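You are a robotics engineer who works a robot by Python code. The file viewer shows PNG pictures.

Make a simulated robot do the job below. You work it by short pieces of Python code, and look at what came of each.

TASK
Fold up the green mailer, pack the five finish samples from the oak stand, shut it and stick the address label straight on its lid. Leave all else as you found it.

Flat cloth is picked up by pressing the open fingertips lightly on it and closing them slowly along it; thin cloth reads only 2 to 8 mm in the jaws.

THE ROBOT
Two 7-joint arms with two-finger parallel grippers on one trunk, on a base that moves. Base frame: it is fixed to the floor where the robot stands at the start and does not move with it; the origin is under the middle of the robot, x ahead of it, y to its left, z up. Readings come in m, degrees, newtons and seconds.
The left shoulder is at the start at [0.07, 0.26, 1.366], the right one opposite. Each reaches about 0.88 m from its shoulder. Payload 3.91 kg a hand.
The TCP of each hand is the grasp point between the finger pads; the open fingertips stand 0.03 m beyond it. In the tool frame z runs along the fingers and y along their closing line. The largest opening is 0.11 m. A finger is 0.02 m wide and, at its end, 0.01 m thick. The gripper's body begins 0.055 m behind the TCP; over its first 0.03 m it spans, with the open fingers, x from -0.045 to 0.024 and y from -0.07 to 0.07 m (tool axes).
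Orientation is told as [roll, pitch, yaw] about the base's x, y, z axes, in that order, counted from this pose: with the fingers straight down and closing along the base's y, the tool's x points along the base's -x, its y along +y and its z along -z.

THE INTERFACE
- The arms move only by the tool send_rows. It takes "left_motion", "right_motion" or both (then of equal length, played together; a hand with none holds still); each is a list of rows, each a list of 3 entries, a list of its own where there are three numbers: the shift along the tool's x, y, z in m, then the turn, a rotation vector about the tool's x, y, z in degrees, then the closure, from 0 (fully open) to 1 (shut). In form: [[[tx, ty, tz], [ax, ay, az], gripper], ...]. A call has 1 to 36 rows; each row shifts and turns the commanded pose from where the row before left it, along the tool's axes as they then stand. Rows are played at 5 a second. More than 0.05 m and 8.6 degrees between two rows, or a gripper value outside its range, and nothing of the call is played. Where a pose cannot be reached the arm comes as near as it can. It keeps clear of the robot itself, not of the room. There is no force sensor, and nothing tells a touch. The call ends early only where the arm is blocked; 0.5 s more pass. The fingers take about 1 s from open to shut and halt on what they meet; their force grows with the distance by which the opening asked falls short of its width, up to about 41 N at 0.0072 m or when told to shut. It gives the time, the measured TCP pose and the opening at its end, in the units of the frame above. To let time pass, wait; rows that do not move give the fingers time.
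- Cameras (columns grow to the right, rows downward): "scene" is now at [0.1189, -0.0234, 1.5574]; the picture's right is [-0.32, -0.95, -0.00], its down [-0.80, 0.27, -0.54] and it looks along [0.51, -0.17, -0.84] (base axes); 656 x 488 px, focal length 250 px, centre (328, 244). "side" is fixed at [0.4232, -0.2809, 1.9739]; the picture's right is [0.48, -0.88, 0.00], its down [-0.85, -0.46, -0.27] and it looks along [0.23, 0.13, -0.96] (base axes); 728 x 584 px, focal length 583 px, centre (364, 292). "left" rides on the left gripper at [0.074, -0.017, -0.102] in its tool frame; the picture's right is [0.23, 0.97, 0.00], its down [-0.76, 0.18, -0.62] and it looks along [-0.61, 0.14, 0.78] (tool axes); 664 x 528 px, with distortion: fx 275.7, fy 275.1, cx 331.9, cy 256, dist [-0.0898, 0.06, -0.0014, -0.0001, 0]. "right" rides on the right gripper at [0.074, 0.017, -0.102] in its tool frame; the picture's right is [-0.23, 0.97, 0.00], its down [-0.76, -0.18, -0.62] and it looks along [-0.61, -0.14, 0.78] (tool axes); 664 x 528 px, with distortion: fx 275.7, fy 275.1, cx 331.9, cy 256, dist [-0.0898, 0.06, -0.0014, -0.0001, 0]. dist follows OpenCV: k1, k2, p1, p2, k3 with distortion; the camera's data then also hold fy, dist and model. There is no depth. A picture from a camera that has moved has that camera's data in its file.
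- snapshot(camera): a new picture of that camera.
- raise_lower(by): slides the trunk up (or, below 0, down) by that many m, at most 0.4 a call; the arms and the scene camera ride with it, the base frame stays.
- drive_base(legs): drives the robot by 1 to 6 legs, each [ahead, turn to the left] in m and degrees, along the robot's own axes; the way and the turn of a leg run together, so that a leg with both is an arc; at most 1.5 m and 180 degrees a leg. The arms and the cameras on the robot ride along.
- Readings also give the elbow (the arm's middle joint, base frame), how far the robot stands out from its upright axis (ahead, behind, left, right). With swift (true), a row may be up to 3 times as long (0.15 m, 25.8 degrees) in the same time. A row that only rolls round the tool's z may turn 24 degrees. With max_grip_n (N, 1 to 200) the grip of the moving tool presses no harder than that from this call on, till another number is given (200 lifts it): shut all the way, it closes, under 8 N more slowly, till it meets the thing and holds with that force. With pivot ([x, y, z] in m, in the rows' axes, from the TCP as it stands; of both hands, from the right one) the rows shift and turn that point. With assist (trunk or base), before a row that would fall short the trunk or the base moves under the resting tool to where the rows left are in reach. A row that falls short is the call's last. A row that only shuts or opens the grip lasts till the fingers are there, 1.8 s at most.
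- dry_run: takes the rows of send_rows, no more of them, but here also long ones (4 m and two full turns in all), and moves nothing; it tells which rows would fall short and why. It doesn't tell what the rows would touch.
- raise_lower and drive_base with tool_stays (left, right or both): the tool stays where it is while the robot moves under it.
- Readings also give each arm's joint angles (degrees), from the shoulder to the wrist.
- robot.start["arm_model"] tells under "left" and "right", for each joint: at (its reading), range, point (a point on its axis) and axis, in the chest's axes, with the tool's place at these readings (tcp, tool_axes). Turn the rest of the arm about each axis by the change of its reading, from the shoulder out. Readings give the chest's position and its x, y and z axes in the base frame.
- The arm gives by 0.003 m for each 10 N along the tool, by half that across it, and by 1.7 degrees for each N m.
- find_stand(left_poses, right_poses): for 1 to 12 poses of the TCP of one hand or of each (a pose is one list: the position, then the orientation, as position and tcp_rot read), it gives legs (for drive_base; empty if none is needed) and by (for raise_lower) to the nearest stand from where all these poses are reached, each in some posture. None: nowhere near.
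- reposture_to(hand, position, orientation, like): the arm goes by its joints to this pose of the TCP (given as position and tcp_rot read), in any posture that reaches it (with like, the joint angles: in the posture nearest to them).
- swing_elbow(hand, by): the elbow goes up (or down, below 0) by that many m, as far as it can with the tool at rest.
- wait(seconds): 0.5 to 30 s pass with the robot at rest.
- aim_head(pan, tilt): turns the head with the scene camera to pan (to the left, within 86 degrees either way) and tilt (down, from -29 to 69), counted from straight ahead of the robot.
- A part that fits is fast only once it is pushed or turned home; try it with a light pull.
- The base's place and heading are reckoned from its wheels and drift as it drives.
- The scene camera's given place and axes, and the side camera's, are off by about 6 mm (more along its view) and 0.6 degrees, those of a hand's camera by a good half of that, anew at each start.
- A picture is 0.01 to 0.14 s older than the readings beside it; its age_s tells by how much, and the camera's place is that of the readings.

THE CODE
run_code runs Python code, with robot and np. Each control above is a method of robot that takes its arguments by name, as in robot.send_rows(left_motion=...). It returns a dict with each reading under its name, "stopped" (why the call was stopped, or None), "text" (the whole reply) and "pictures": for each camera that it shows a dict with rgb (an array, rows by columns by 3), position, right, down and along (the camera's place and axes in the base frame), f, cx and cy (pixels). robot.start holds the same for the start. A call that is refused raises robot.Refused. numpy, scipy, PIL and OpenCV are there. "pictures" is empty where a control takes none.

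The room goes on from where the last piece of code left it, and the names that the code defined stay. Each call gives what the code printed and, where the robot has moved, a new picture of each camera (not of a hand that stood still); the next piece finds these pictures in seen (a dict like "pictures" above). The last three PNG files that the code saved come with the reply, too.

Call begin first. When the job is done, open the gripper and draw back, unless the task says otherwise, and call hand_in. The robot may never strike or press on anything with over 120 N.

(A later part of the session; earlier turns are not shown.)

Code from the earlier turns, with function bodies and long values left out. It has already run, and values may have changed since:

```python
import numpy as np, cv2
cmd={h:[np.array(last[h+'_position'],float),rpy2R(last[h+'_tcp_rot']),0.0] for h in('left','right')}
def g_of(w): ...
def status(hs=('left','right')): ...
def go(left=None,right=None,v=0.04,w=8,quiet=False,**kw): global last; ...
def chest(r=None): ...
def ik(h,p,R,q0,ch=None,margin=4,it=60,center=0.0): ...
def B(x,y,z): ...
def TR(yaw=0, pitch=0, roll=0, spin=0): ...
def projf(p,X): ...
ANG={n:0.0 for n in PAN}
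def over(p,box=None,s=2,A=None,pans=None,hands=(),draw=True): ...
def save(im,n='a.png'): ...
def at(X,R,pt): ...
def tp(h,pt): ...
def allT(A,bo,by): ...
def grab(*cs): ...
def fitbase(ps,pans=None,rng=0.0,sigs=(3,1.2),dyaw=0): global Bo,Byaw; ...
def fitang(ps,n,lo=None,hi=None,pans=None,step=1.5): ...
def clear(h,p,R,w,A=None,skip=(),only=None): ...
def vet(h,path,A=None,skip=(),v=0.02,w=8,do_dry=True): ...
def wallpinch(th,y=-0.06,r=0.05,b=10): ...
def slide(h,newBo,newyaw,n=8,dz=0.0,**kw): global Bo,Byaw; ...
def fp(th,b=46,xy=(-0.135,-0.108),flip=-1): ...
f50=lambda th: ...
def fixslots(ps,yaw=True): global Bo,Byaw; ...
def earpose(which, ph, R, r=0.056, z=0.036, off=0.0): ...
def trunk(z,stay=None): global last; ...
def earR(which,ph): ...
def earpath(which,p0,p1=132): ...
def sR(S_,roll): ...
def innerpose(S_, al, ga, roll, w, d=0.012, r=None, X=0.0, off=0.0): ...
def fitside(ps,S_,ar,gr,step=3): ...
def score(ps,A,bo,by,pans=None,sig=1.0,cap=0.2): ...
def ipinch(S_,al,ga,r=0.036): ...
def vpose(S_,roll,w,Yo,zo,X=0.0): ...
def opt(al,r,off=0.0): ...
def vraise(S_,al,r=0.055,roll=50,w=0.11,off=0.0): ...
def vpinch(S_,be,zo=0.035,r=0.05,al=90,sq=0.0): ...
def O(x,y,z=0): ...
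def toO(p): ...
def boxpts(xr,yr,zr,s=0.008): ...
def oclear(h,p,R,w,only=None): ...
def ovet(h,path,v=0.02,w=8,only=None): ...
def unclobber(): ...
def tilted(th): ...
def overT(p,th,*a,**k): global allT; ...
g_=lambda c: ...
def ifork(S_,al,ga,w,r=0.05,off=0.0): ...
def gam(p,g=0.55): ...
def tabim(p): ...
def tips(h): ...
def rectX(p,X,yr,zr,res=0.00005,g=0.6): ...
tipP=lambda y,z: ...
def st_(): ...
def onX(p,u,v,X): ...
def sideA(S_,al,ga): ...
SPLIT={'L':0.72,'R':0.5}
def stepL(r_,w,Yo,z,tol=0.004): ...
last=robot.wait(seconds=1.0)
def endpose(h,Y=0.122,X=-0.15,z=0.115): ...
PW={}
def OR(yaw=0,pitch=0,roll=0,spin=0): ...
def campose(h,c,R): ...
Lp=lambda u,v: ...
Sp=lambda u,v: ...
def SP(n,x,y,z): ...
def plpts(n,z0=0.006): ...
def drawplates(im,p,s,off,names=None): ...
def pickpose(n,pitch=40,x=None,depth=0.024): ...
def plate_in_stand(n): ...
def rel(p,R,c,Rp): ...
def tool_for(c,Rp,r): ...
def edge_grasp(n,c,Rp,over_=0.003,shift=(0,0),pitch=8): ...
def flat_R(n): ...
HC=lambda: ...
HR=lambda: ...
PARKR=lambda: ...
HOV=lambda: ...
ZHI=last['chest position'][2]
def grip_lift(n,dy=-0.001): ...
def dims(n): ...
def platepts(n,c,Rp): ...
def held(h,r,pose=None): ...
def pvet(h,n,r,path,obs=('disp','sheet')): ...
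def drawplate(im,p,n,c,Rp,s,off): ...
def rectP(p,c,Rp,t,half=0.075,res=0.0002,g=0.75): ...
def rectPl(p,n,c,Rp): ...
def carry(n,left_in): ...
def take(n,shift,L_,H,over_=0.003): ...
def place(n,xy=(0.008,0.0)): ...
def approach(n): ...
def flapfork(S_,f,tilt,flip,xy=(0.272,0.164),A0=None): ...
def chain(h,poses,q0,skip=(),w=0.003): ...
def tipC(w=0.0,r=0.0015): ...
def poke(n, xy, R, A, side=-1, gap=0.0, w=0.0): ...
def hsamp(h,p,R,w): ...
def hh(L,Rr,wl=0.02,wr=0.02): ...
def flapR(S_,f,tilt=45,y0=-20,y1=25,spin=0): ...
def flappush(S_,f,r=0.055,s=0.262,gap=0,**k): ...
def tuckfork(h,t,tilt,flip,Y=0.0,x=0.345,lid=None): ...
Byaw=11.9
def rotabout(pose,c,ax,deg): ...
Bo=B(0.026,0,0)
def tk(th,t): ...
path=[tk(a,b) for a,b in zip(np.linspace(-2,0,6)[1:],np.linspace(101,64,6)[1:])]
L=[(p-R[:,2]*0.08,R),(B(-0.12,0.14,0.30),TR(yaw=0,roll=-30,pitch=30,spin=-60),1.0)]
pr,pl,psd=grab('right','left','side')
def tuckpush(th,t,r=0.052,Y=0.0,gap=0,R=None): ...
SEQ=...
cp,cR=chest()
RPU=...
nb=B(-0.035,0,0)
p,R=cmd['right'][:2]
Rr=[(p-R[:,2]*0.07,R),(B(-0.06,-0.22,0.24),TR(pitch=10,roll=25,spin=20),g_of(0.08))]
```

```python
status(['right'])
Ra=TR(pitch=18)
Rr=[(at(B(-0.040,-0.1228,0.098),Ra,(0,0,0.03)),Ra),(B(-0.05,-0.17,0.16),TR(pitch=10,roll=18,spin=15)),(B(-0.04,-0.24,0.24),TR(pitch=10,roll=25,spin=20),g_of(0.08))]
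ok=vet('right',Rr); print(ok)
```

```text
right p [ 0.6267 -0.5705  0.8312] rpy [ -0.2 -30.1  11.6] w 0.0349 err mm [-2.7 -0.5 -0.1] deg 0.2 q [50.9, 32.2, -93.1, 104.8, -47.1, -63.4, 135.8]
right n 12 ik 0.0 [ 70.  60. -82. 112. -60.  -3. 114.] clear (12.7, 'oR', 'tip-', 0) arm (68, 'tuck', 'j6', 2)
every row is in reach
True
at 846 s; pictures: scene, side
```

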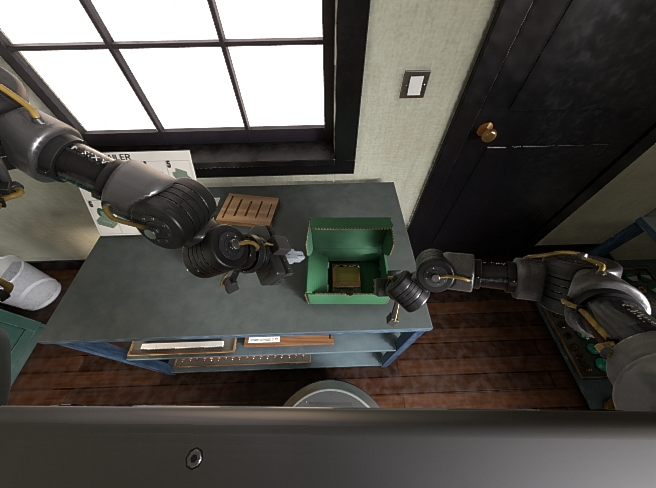

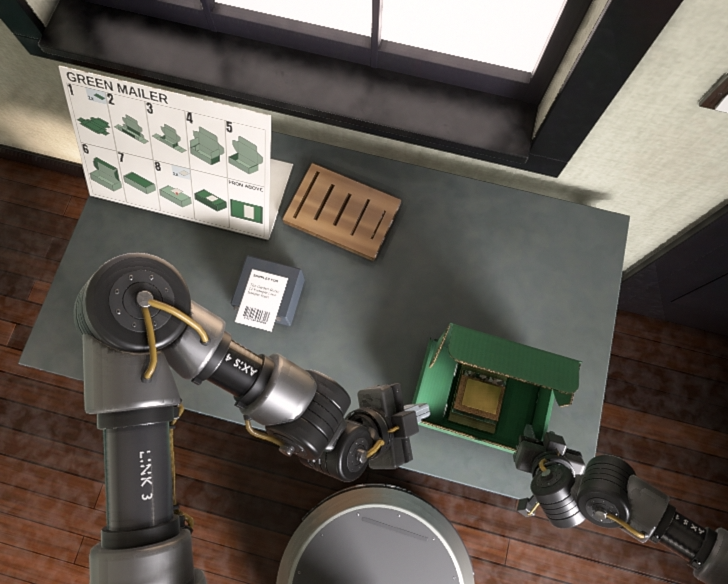

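```python
go(right=Rr,v=0.02)
RPU=TR(roll=-17,pitch=8,spin=-20)
(p,R),A=tuckpush(0,66,gap=0.03)
L=[(B(-0.03,0.05,0.34),R),(p,R)]; assert vet('left',L); go(left=L,v=0.03)
trunk(ZHI-0.07,stay='both')
pr,pl,psd=grab('right','left','side')
fitbase([pr,pl,psd],['F','oL','oR','iL','iR','lid'],0,(3,2,1))
fitang([pr,pl,psd],'lid',-10,10,pans=['lid','dL','dR','tuck']); fitang([pr,pl,psd],'tuck',50,80); status()
save(np.hstack([over(gam(pl,0.7),(100,0,560,330),1.8,hands=('left',)),over(gam(pr,0.7),(100,0,560,330),1.8)]),'a.png')
```

```text
right p [ 0.6566 -0.685   0.9998] rpy [ 20.4 -17.7  30.2] w 0.0799 err mm [-2.1 -1.4 -0.5] deg 0.3 q [66.3, 59.8, -76.5, 112.4, -62.7, -3.8, 114.3]
left n 12 ik 0.0 [ 95.   3. -99.  82. -64.   1. 150.] clear (26.2, 'tuck', 'tip+', 9) arm (166, 'tuck', 'j6', 11)
every row is in reach
left p [ 0.6935 -0.4276  1.082 ] rpy [-13.6 -12.8  -8.6] w 0.0 err mm [-5.5 -1.6  3.9] deg 0.8 q [105.9, -0.1, -118.0, 86.2, -45.2, 10.7, 160.3]
None [0.1355, -0.484, 1.2646]
base moved mm [1.6 0.2] deg -0.35 -> [ 0.6514 -0.44    0.7603] 11.2
lid 0.1 score 166.1 next -27.1
tuck 62.0 score 56.6 next 25.6
left p [ 0.6938 -0.4274  1.0825] rpy [-13.6 -12.8  -8.6] w 0.0 err mm [-5.2 -1.4  4.4] deg 0.8 q [112.7, 1.1, -114.3, 87.2, -49.0, 16.7, 161.7]
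right p [ 0.6578 -0.6832  1.0016] rpy [ 20.2 -17.7  30.2] w 0.0799 err mm [-0.9  0.4  1.3] deg 0.4 q [74.5, 60.7, -73.1, 117.0, -70.7, 1.8, 121.9]
at 853 s; pictures: scene, right, left, side, a.png
```

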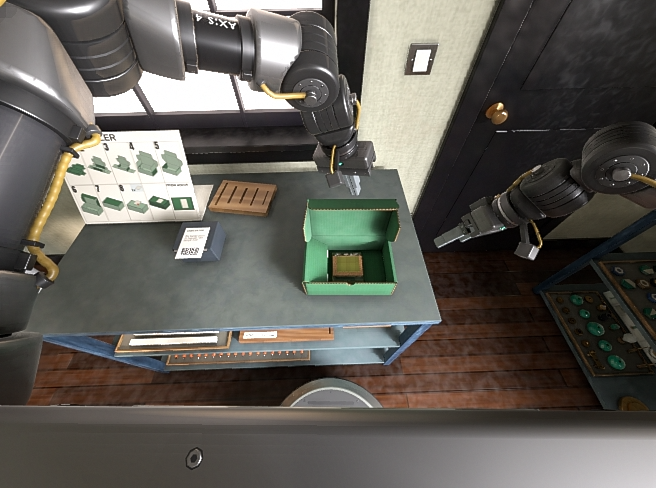

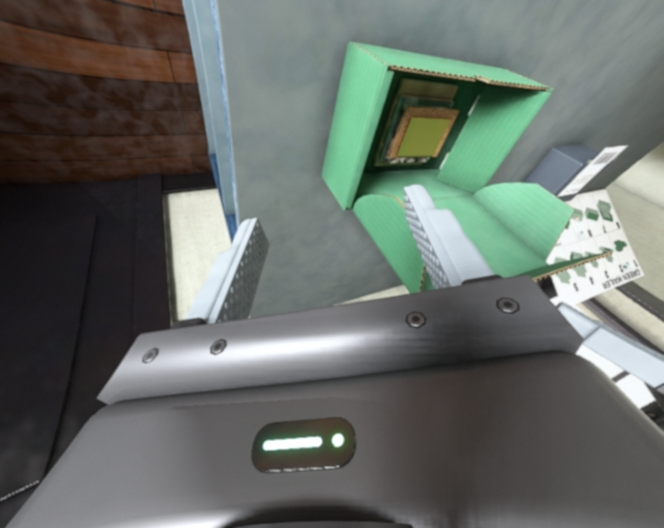

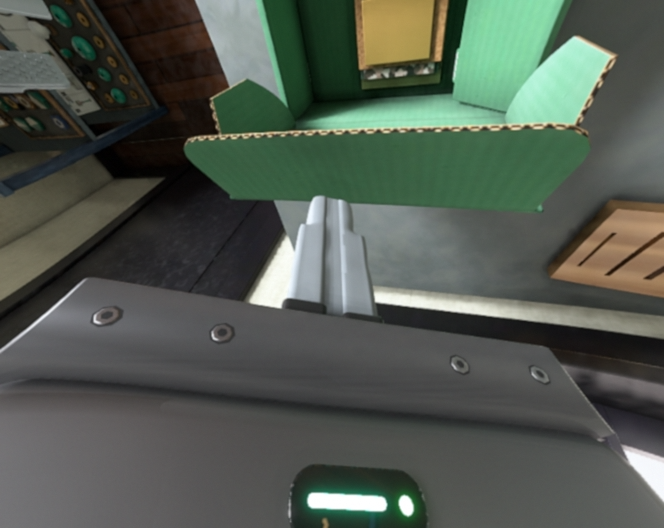

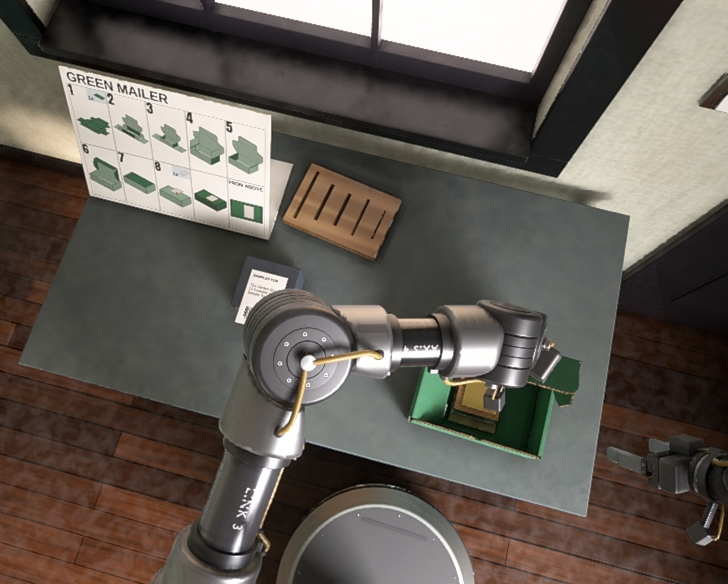

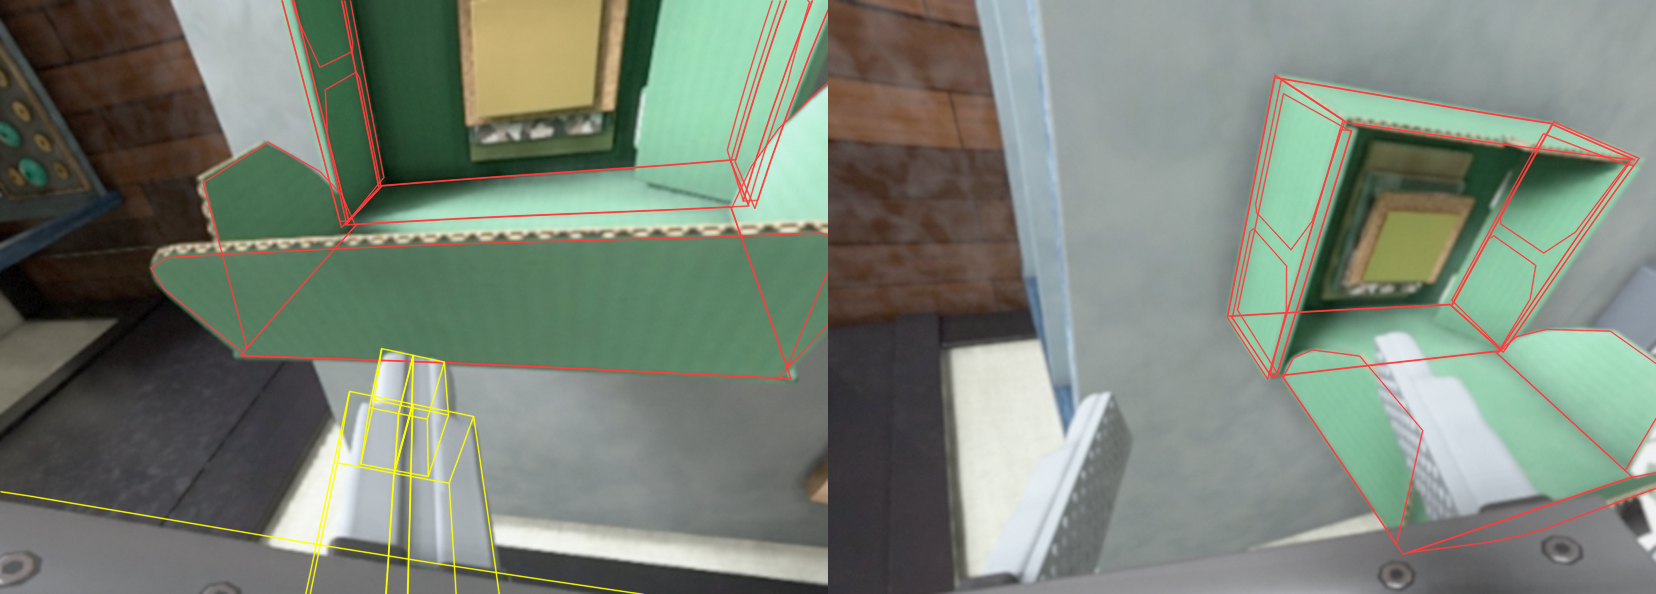

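```python
import linecache
ks=sorted([k for k in linecache.cache if k.startswith('code')],key=lambda k:int(k[4:]))
print(len(ks),ks[0],ks[-1])
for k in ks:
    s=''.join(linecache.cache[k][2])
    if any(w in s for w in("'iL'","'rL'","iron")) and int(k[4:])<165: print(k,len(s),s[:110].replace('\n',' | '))
save(np.hstack([over(gam(pl,0.8),(400,0,640,180),4,draw=False),over(gam(pr,0.8),(380,50,580,230),4,draw=False)]),'a.png')
```

```text
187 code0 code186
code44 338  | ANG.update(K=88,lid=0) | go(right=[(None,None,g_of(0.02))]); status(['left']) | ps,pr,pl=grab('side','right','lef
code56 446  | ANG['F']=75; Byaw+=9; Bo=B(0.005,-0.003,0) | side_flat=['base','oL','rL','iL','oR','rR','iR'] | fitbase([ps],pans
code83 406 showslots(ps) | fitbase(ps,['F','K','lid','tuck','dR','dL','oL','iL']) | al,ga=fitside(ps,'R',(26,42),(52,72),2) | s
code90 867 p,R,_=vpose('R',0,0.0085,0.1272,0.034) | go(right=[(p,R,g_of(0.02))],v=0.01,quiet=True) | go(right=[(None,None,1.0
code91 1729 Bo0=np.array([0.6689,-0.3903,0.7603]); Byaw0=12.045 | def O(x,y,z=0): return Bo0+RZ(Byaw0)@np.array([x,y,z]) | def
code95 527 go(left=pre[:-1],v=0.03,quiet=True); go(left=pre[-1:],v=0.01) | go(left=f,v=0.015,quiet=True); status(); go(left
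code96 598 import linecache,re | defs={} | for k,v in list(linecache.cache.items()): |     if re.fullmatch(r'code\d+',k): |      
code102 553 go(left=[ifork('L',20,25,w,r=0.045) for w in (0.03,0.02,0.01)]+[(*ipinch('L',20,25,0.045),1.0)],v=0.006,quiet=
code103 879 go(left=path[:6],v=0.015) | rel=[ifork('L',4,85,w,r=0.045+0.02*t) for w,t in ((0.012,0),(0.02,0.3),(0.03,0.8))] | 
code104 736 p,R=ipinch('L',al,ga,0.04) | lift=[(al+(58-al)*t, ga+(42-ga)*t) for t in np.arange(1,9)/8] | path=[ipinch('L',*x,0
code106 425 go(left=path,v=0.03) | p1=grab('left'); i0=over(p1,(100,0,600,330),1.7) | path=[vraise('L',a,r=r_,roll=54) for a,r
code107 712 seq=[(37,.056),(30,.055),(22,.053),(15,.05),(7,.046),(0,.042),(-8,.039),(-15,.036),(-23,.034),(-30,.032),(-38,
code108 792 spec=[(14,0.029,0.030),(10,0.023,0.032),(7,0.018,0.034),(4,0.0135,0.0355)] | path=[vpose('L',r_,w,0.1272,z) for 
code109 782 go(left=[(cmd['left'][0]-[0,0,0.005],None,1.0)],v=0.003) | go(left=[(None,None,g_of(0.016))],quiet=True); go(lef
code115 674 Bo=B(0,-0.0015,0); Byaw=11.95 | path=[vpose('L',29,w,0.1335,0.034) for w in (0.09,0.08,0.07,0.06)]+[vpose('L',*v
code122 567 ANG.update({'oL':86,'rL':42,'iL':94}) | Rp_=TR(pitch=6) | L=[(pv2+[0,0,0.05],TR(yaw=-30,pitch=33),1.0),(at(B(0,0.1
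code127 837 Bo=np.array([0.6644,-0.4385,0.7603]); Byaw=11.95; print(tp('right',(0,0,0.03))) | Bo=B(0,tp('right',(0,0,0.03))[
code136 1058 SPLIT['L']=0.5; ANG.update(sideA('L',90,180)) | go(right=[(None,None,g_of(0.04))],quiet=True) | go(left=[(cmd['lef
at 853 s; pictures: a.png
```

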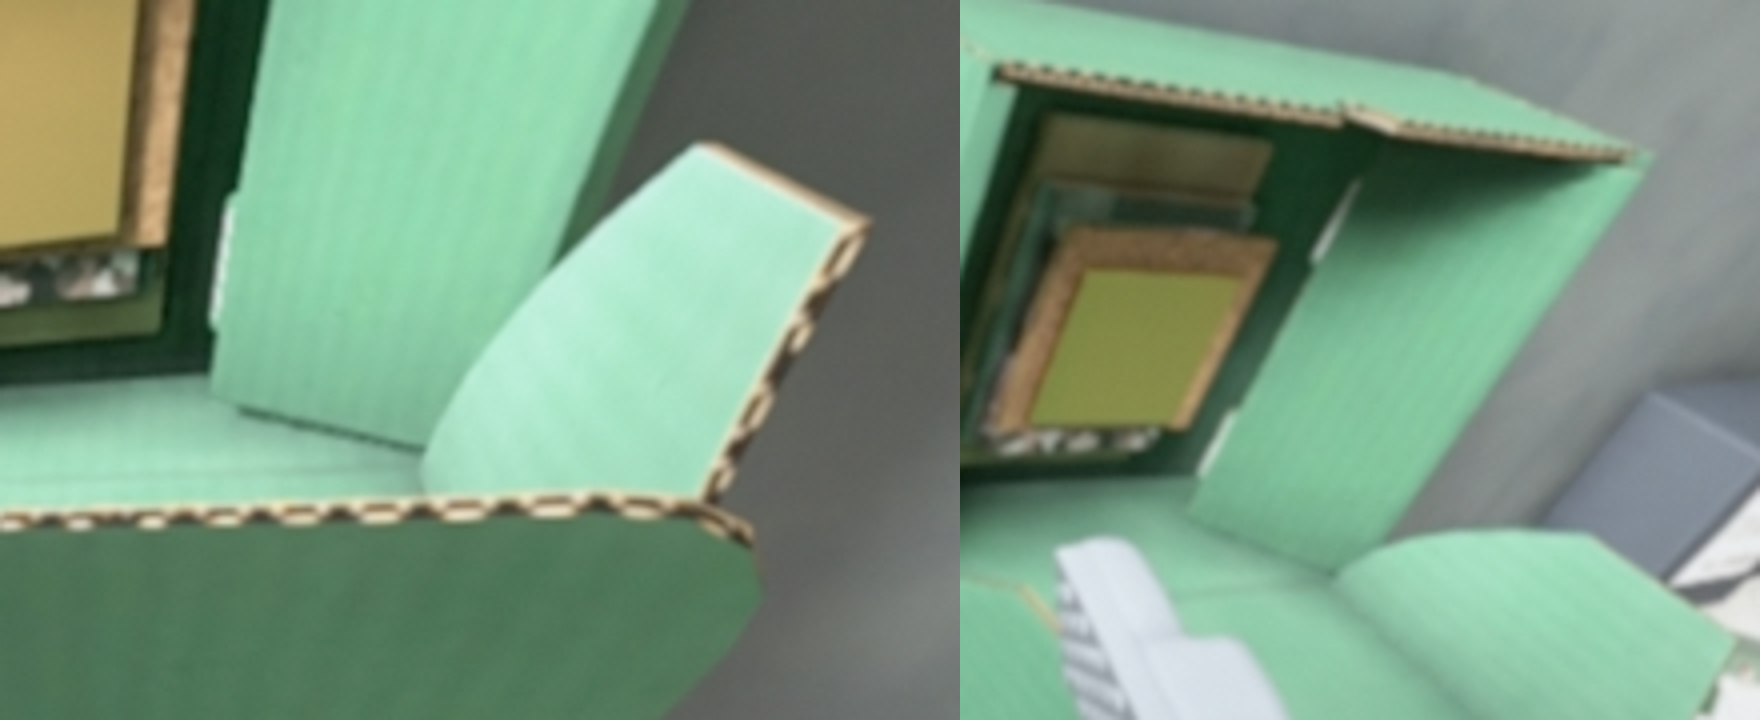

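```python
trunk(ZHI,stay='both')
SPLIT['L']=0.5; ANG.update(sideA('L',89,140))
p,R=endpose('left'); L=[(B(-0.08,0.12,0.30),TR(roll=-20,pitch=15,spin=-20),1.0),(p+[0,0,0.05],TR(yaw=-35,pitch=33)),(p,R)]
assert vet('left',L); go(left=L,v=0.03)
pE,psd,pr=grab('left','side','right')
al,ga=fitside([pE,psd,pr],'L',(80,92),(120,160),3)
save(rectX(pE,-0.078,(0.095,0.140),(0.060,0.095),res=0.00005),'a.png'); save(over(gam(pE,0.7),(100,0,600,330),2),'b.png')
```

```text
None [0.1356, -0.4825, 1.3334]
left n 20 ik 0.0011 [  54.   22. -117.  104.   28.  -53.   66.] clear (9.5, 'tuck', 'tip+', 2) arm (87, 'tuck', 'j6', 16)
every row is in reach
left p [ 0.5964 -0.3873  0.8823] rpy [ -0.9 -54.4 -23.3] w 0.0 err mm [-6.3 -2.5  4.9] deg 0.8 q [69.1, 13.1, -139.8, 105.1, 33.5, -57.9, 85.1]
side L alpha,gamma [ 84.9 130.8] score 103.5
at 859 s; pictures: scene, left, side, a.png, b.png
```

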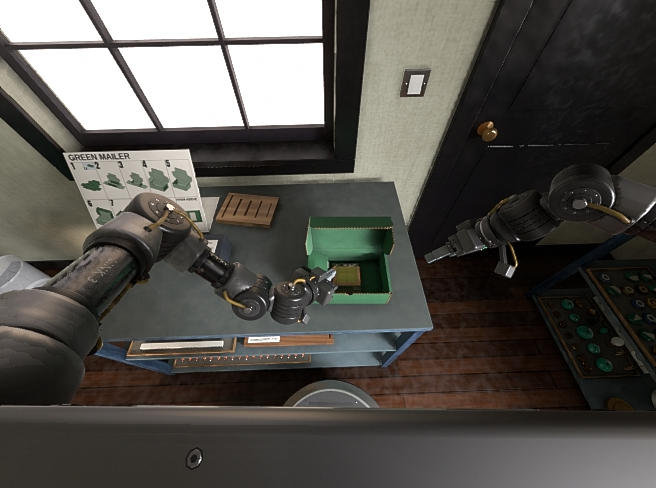

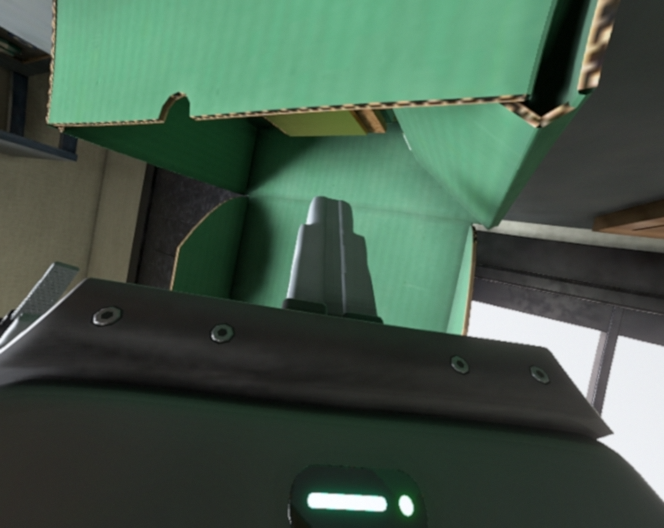

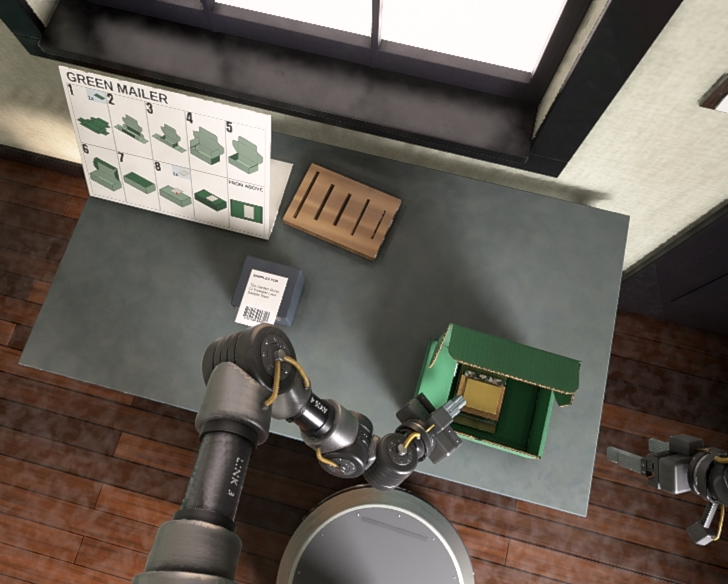

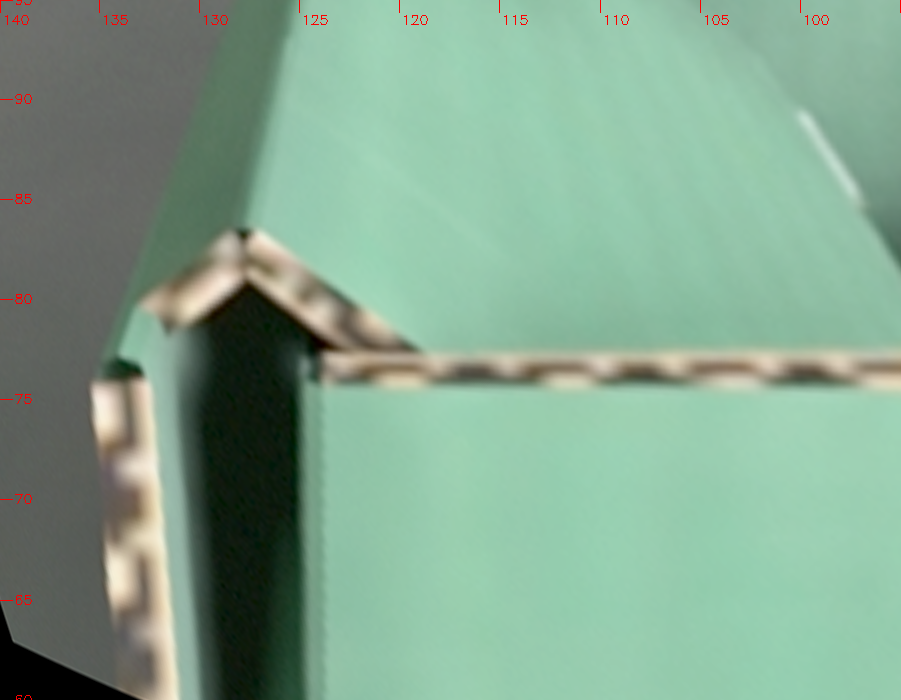

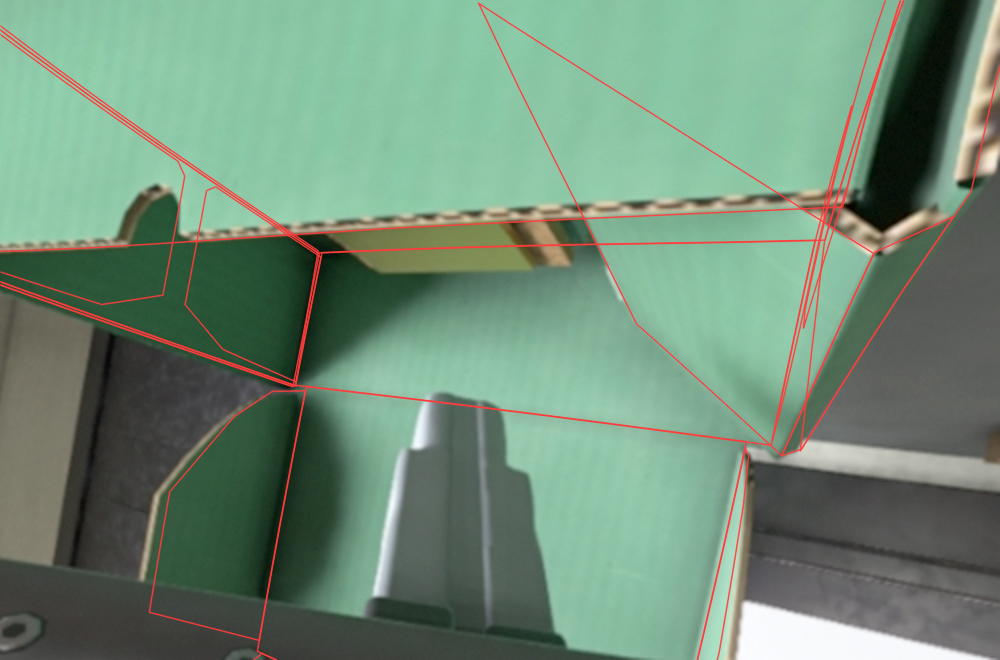

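```python
def rectPan(p,n,xr,yr,res=0.0001,A=None,zf=0.0,g=0.7):
    xs=np.arange(xr[0],xr[1],res); ys=np.arange(yr[0],yr[1],res); XX,YY=np.meshgrid(xs,ys); Rp,t=allT(A or ANG,Bo,Byaw)[n]
    P=np.stack([XX,YY,XX*0+zf],-1).reshape(-1,3)@Rp.T+t; uv=projf(p,P).astype(np.float32).reshape(*XX.shape,2)
    im=cv2.remap(gam(p,g)['rgb'],uv[...,0],uv[...,1],cv2.INTER_CUBIC)
    for y in np.arange(np.ceil(yr[0]/0.005)*0.005,yr[1],0.005):
        r=int((y-yr[0])/res); cv2.line(im,(0,r),(12,r),(255,0,0),1); cv2.putText(im,'%d'%round(y*1000),(14,r+4),0,0.4,(255,0,0),1)
    for x in np.arange(np.ceil(xr[0]/0.01)*0.01,xr[1],0.01):
        c=int((x-xr[0])/res); cv2.line(im,(c,0),(c,10),(255,0,0),1); cv2.putText(im,'%d'%round(x*1000),(c+2,22),0,0.4,(255,0,0),1)
    return im
save(np.vstack([rectPan(q,'iL',(-0.08,0.08),(0.272,0.302)) for q in(pl,pr,psd)]),'a.png')
save(np.hstack([over(gam(PW[h],0.5),(130,0,530,330),2.2,draw=False) for h in PW]),'b.png')
```

```text
at 859 s; pictures: a.png, b.png
```

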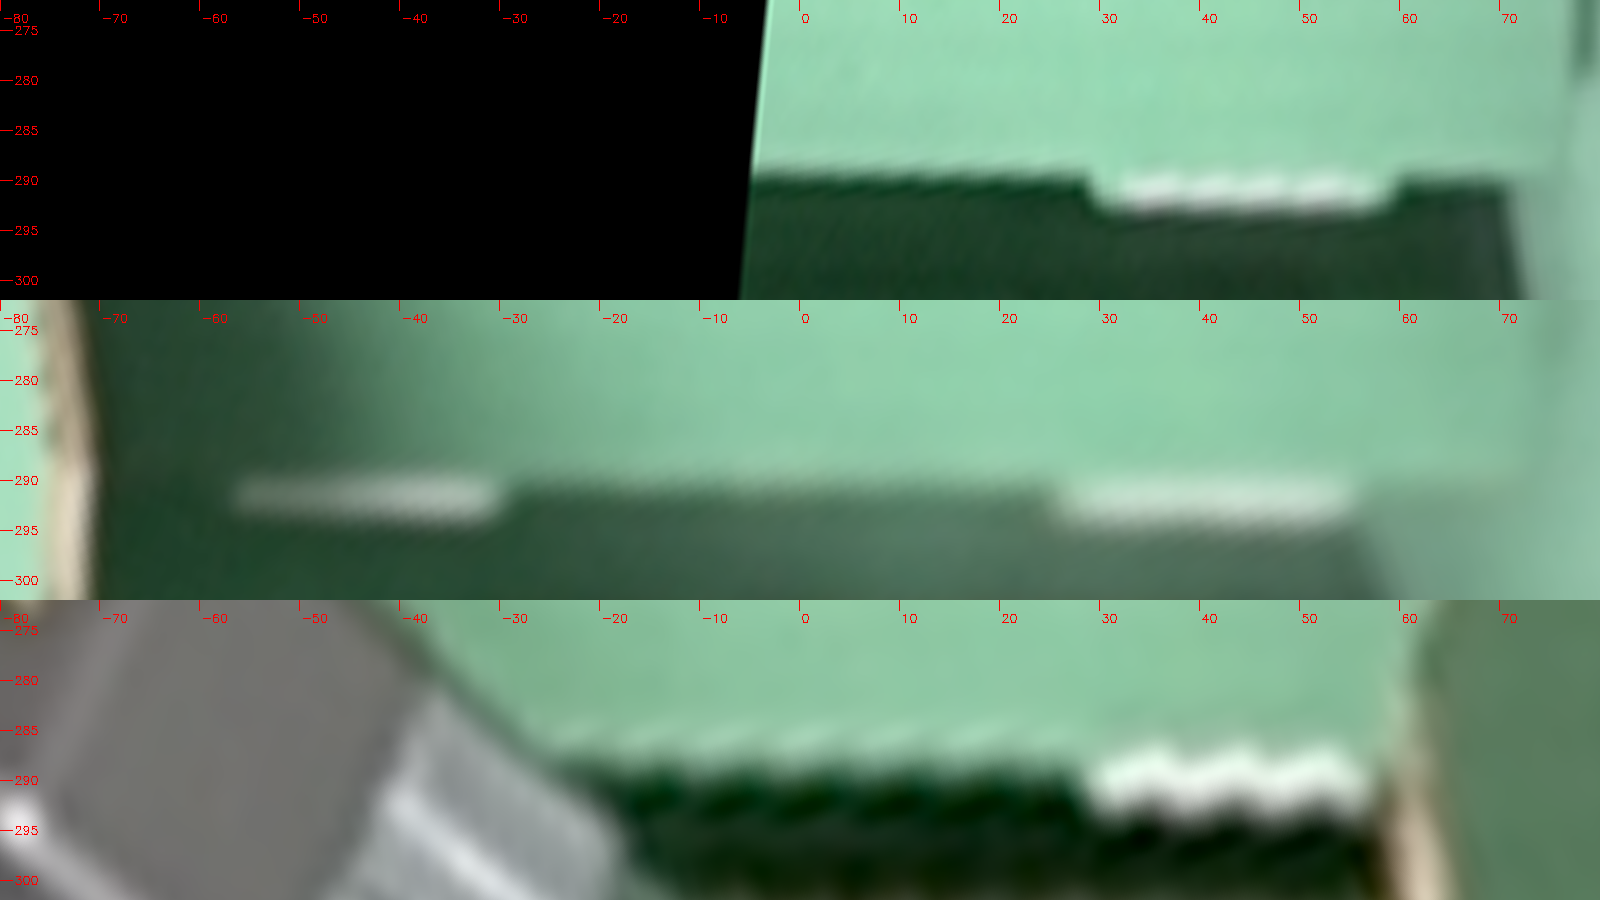

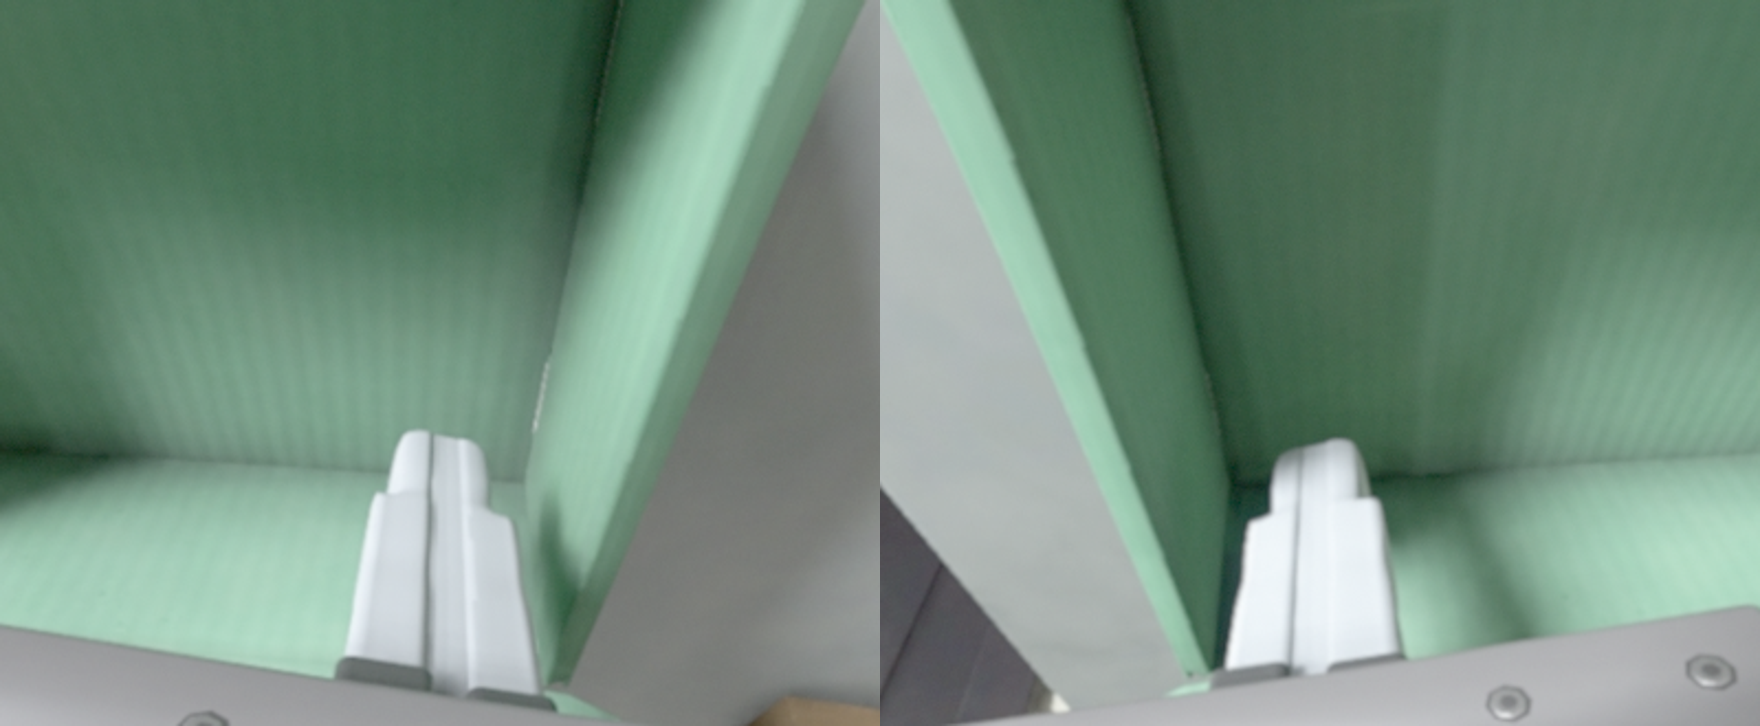

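```python
homeR=tuple(cmd['right'][:2])
p,R=cmd['left'][:2]; L=[(p+[0,0,0.05],TR(yaw=-35,pitch=33)),(B(-0.06,0.19,0.21),TR(roll=-20,pitch=15))]
assert vet('left',L); go(left=L,v=0.03,quiet=True)
p,R=endpose('right'); Rr=[(p+[0,0,0.05],TR(yaw=35,pitch=33),1.0),(p,R)]
assert vet('right',Rr); go(right=Rr,v=0.03)
pER=grab('right')
save(rectX(pER,-0.078,(-0.140,-0.100),(0.062,0.092),res=0.00004),'a.png'); save(over(gam(pER,0.7),(0,0,500,330),2.2),'b.png')
```

```text
left n 10 ik 0.0 [ 70.  37. -88. 121. -64. -30. 161.] clear (25.2, 'dL', 'body', 1) arm (87, 'tuck', 'j6', 2)
every row is in reach
right n 13 ik 0.0 [ 34.  40. -86. 110.  12. -39.  51.] clear (18.8, 'dR', 'tip-', 6) arm (87, 'tuck', 'j6', 9)
every row is in reach
right p [ 0.6285 -0.5088  0.8751] rpy [ -0.  -54.7  46.2] w 0.0 err mm [ 1.1  0.9 -2.3] deg 0.3 q [34.9, 40.3, -87.2, 109.5, 12.6, -39.2, 51.7]
at 864 s; pictures: scene, right, left, side, a.png, b.png
```

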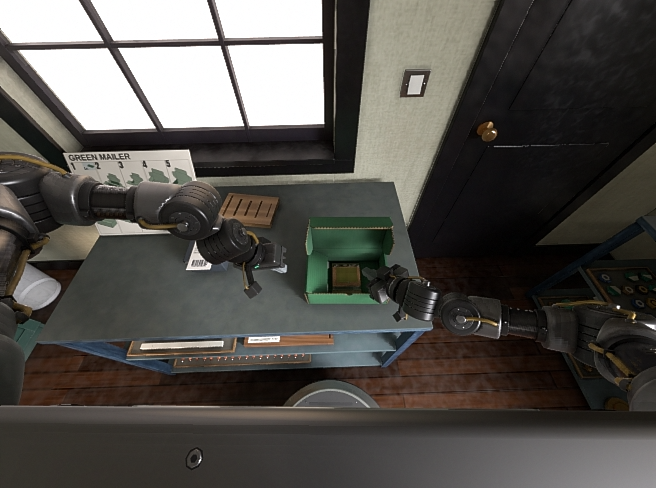

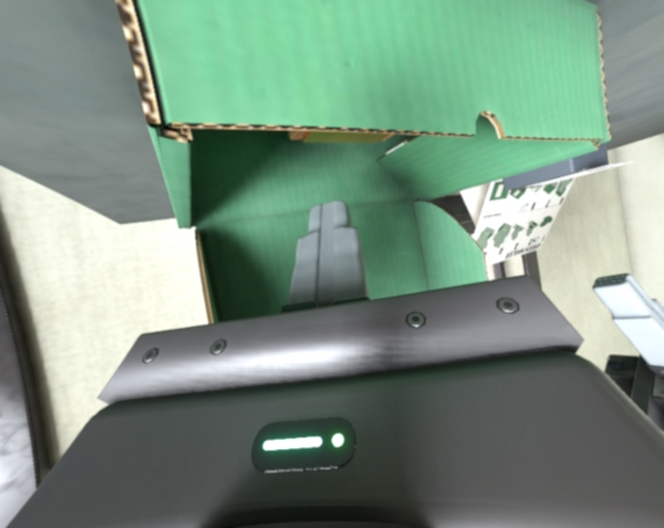

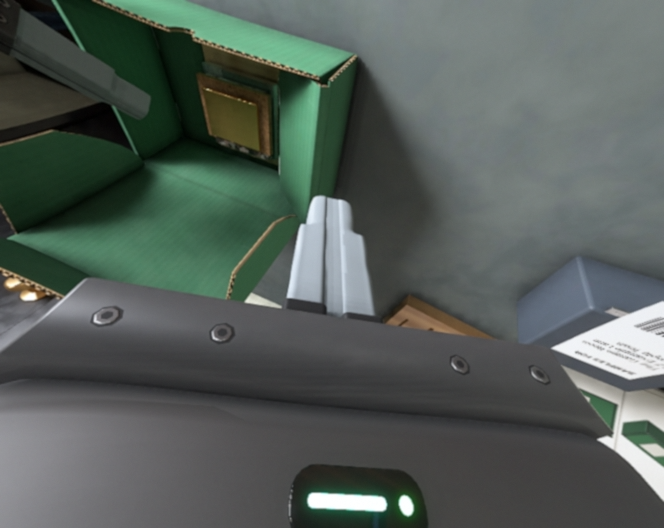

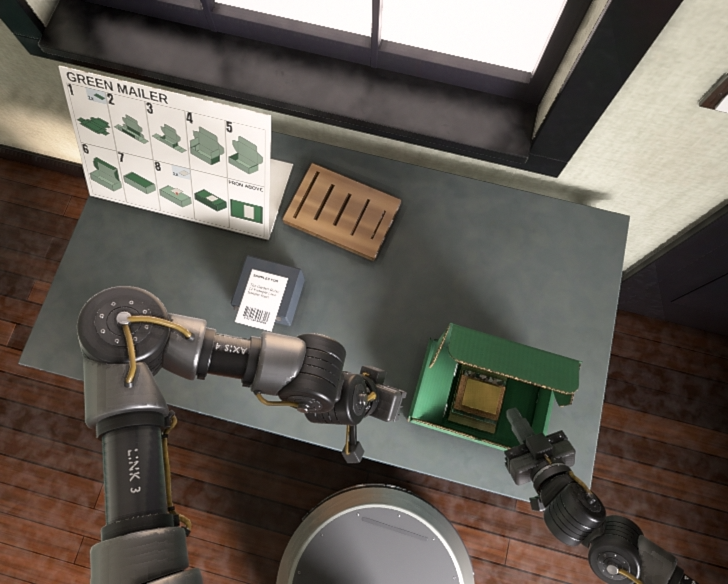

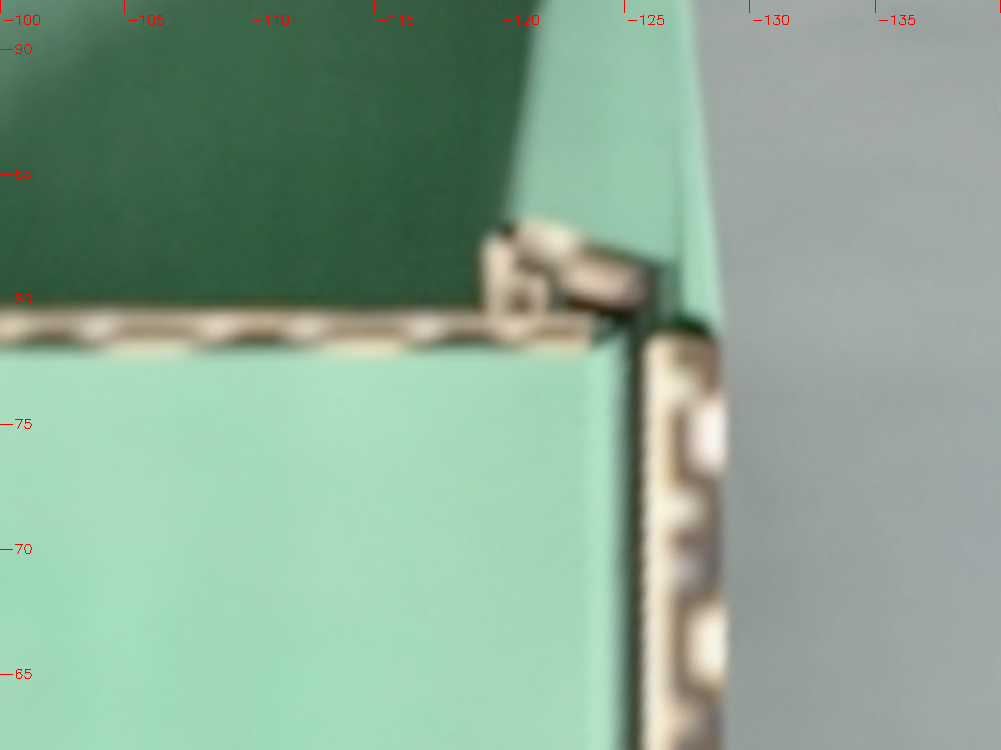

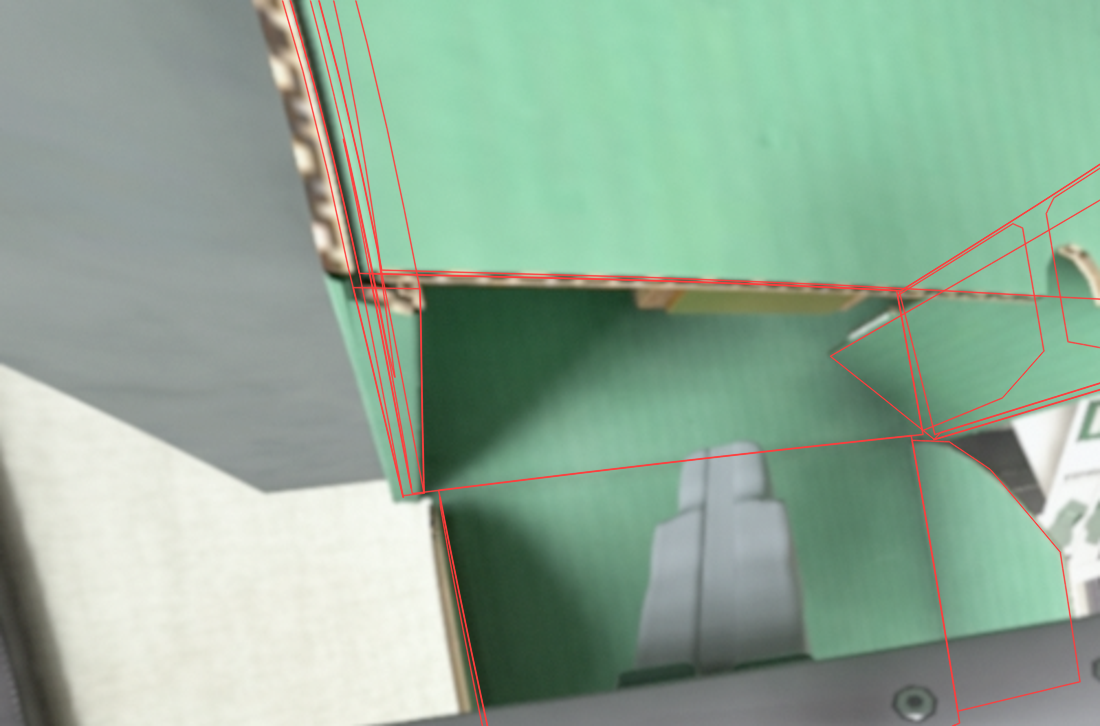

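```python
RpR=TR(pitch=20,roll=-9)
tipR=lambda z,y=-0.1205,x=-0.035:(at(B(x,y,z),RpR,(0.008,0,0.03)),RpR)
p,R=cmd['right'][:2]
Rr=[(p+[0,0,0.03],TR(yaw=20,pitch=35),1.0),tipR(0.115),tipR(0.092)]
print(vet('right',Rr+[tipR(0.074)],skip=('oR','rR','iR','eFR','eKR')))
print(clear('right',*tipR(0.08),0,skip=('oR','rR','iR','eFR','eKR'))[:3])
```

```text
right n 11 ik 0.0221 [ 64.  21. -97.  99. -80. -48. 168.] clear (25.0, 'dR', 'block', 8) arm (49, 'tuck', 'j5', 10)
every row is in reach
True
[(25.0, 'dR', 'block'), (40.0, 'dR', 'wrist'), (40.3, 'F', 'fing+')]
at 864 s; pictures: scene, side
```

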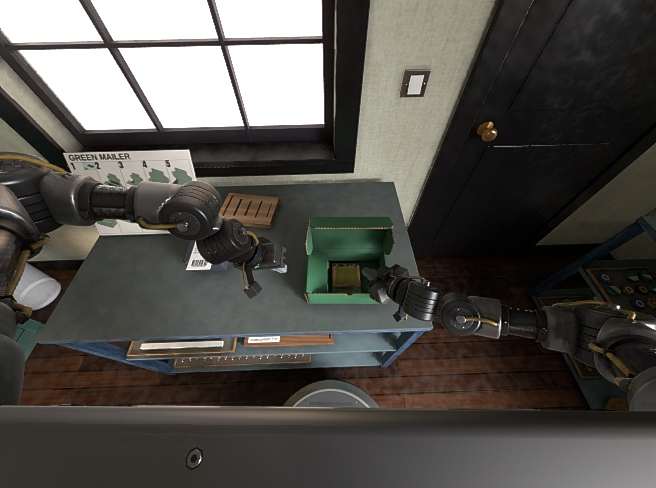

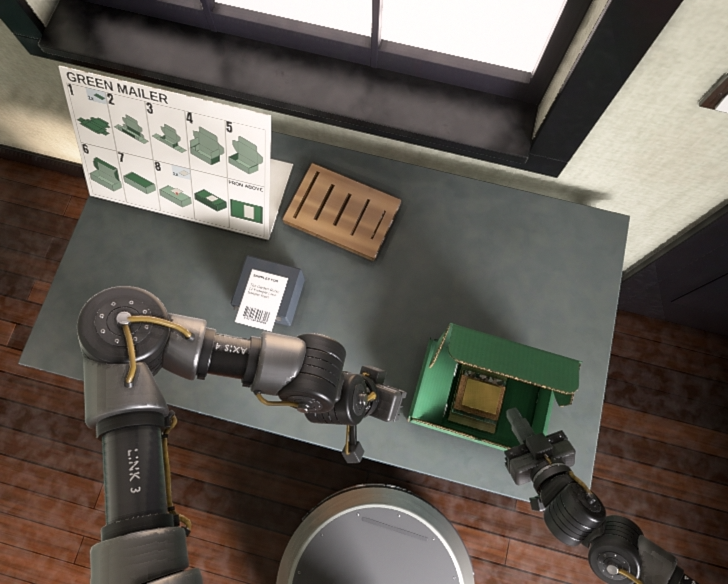

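```python
go(right=Rr,v=0.025); 
pr=grab('right'); ims=[over(gam(pr,0.7),(230,100,430,300),3,hands=('right',),pans=['rR'])]
print(tp('right',(0.008,0,0.03)))
for z in (0.087,0.084,0.081,0.078,0.075,0.072):
    go(right=[tipR(z)],v=0.003,quiet=True); print(z,tp('right',(0.008,0,0.03)))
pr=grab('right'); ims.append(over(gam(pr,0.7),(230,100,430,300),3,draw=False)); status(['right'])
save(np.hstack(ims),'a.png')
```

```text
right p [ 0.6363 -0.5613  0.8822] rpy [ -8.9 -19.9  10.9] w 0.0 err mm [-0.6 -0.4 -0.7] deg 0.3 q [11.1, 8.6, -25.7, 107.9, -22.1, -100.9, 48.2]
[-0.0358 -0.1207  0.0913]
0.087 [-0.0351 -0.1196  0.0856]
0.084 [-0.0352 -0.1191  0.0845]
0.081 [-0.0358 -0.1206  0.0823]
0.078 [-0.0358 -0.1206  0.0821]
0.075 [-0.0355 -0.1198  0.0824]
0.072 [-0.0345 -0.1185  0.0821]
right p [ 0.6368 -0.559   0.873 ] rpy [ -8.8 -20.6  11. ] w 0.0 err mm [-0.1  1.9 10.1] deg 0.6 q [11.5, 9.9, -27.7, 106.3, -22.0, -98.4, 50.4]
at 871 s; pictures: scene, right, side, a.png
```

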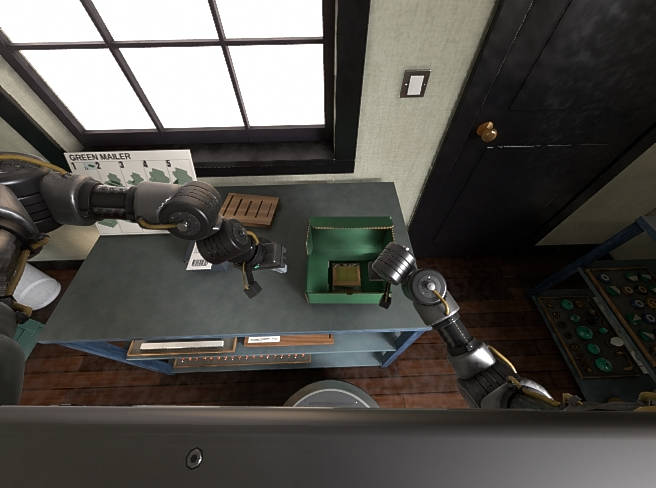

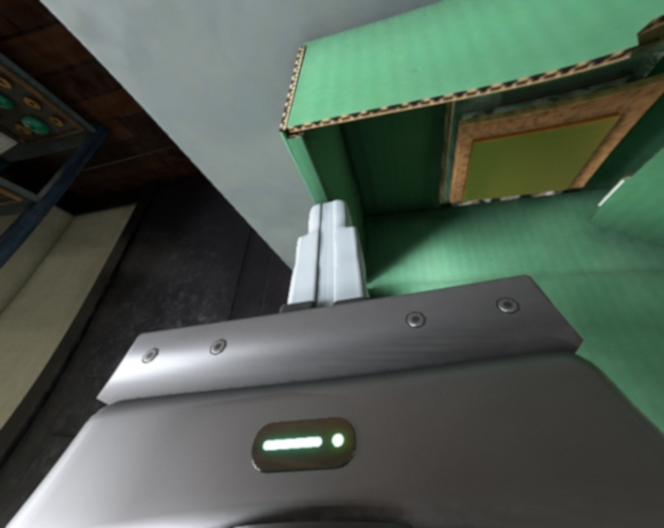

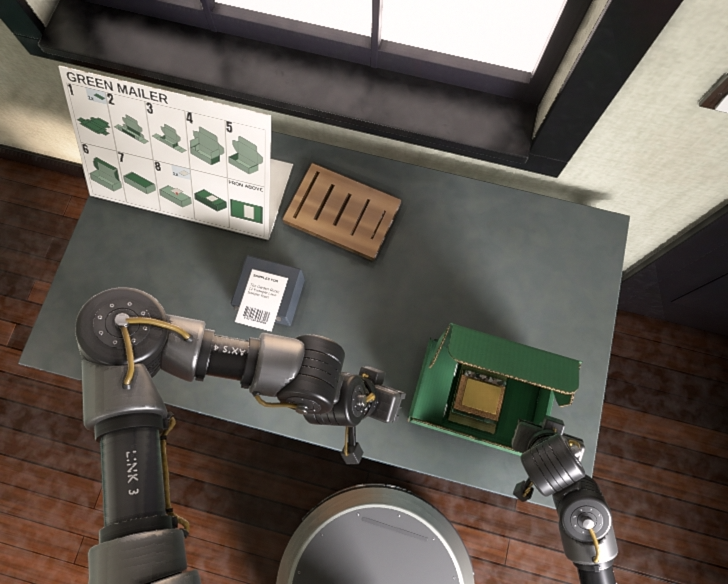

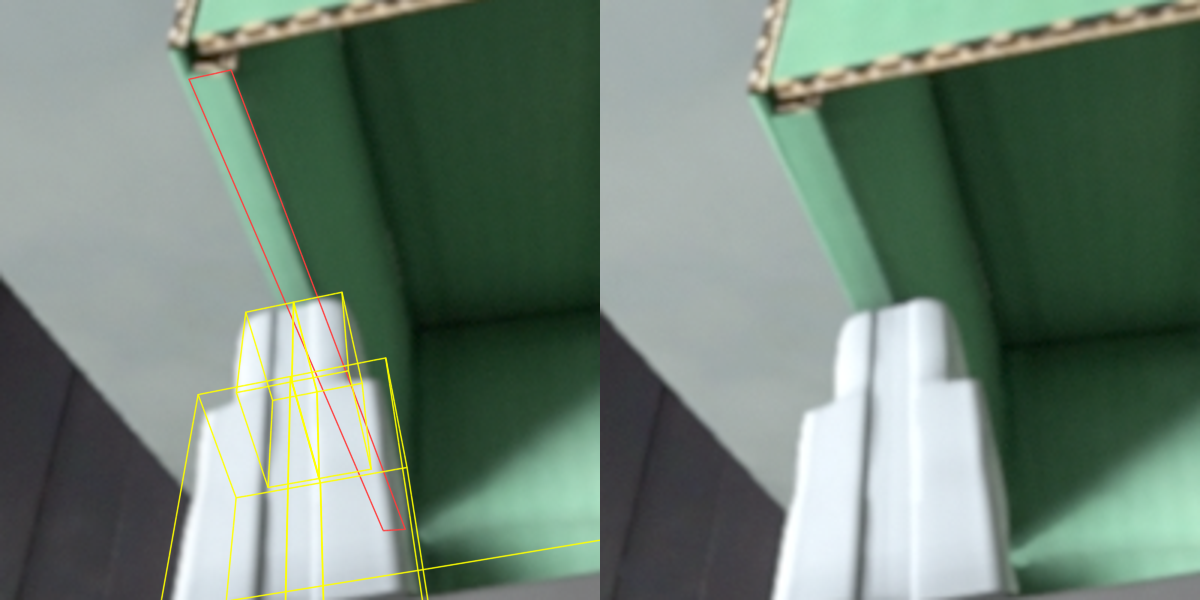

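```python
go(right=[tipR(0.084),tipR(0.092)],v=0.004,quiet=True)
pr=grab('right'); ims=[over(gam(pr,0.7),(230,100,430,300),3,draw=False)]
p,R=endpose('right'); Rr=[tipR(0.115),(p+[0,0,0.03],TR(yaw=20,pitch=35),1.0),(p,R)]
assert vet('right',Rr); go(right=Rr,v=0.025)
pER2=grab('right')
save(np.hstack([rectX(q,-0.078,(-0.134,-0.110),(0.070,0.090),res=0.00004) for q in(pER,pER2)]),'a.png'); save(ims[0],'b.png')
```

```text
right n 10 ik 0.0 [ -5.   6.  -8. 109. -36. -43.  15.] clear (20.9, 'iR', 'tip+', 0) arm (59, 'tuck', 'j6', 0)
every row is in reach
right p [ 0.6288 -0.5099  0.8769] rpy [ -0. -55.  46.] w 0.0 err mm [ 1.4 -0.2 -0.5] deg 0.2 q [-4.8, 7.7, -9.4, 108.5, -34.4, -42.5, 15.5]
at 875 s; pictures: scene, right, side, a.png, b.png
```

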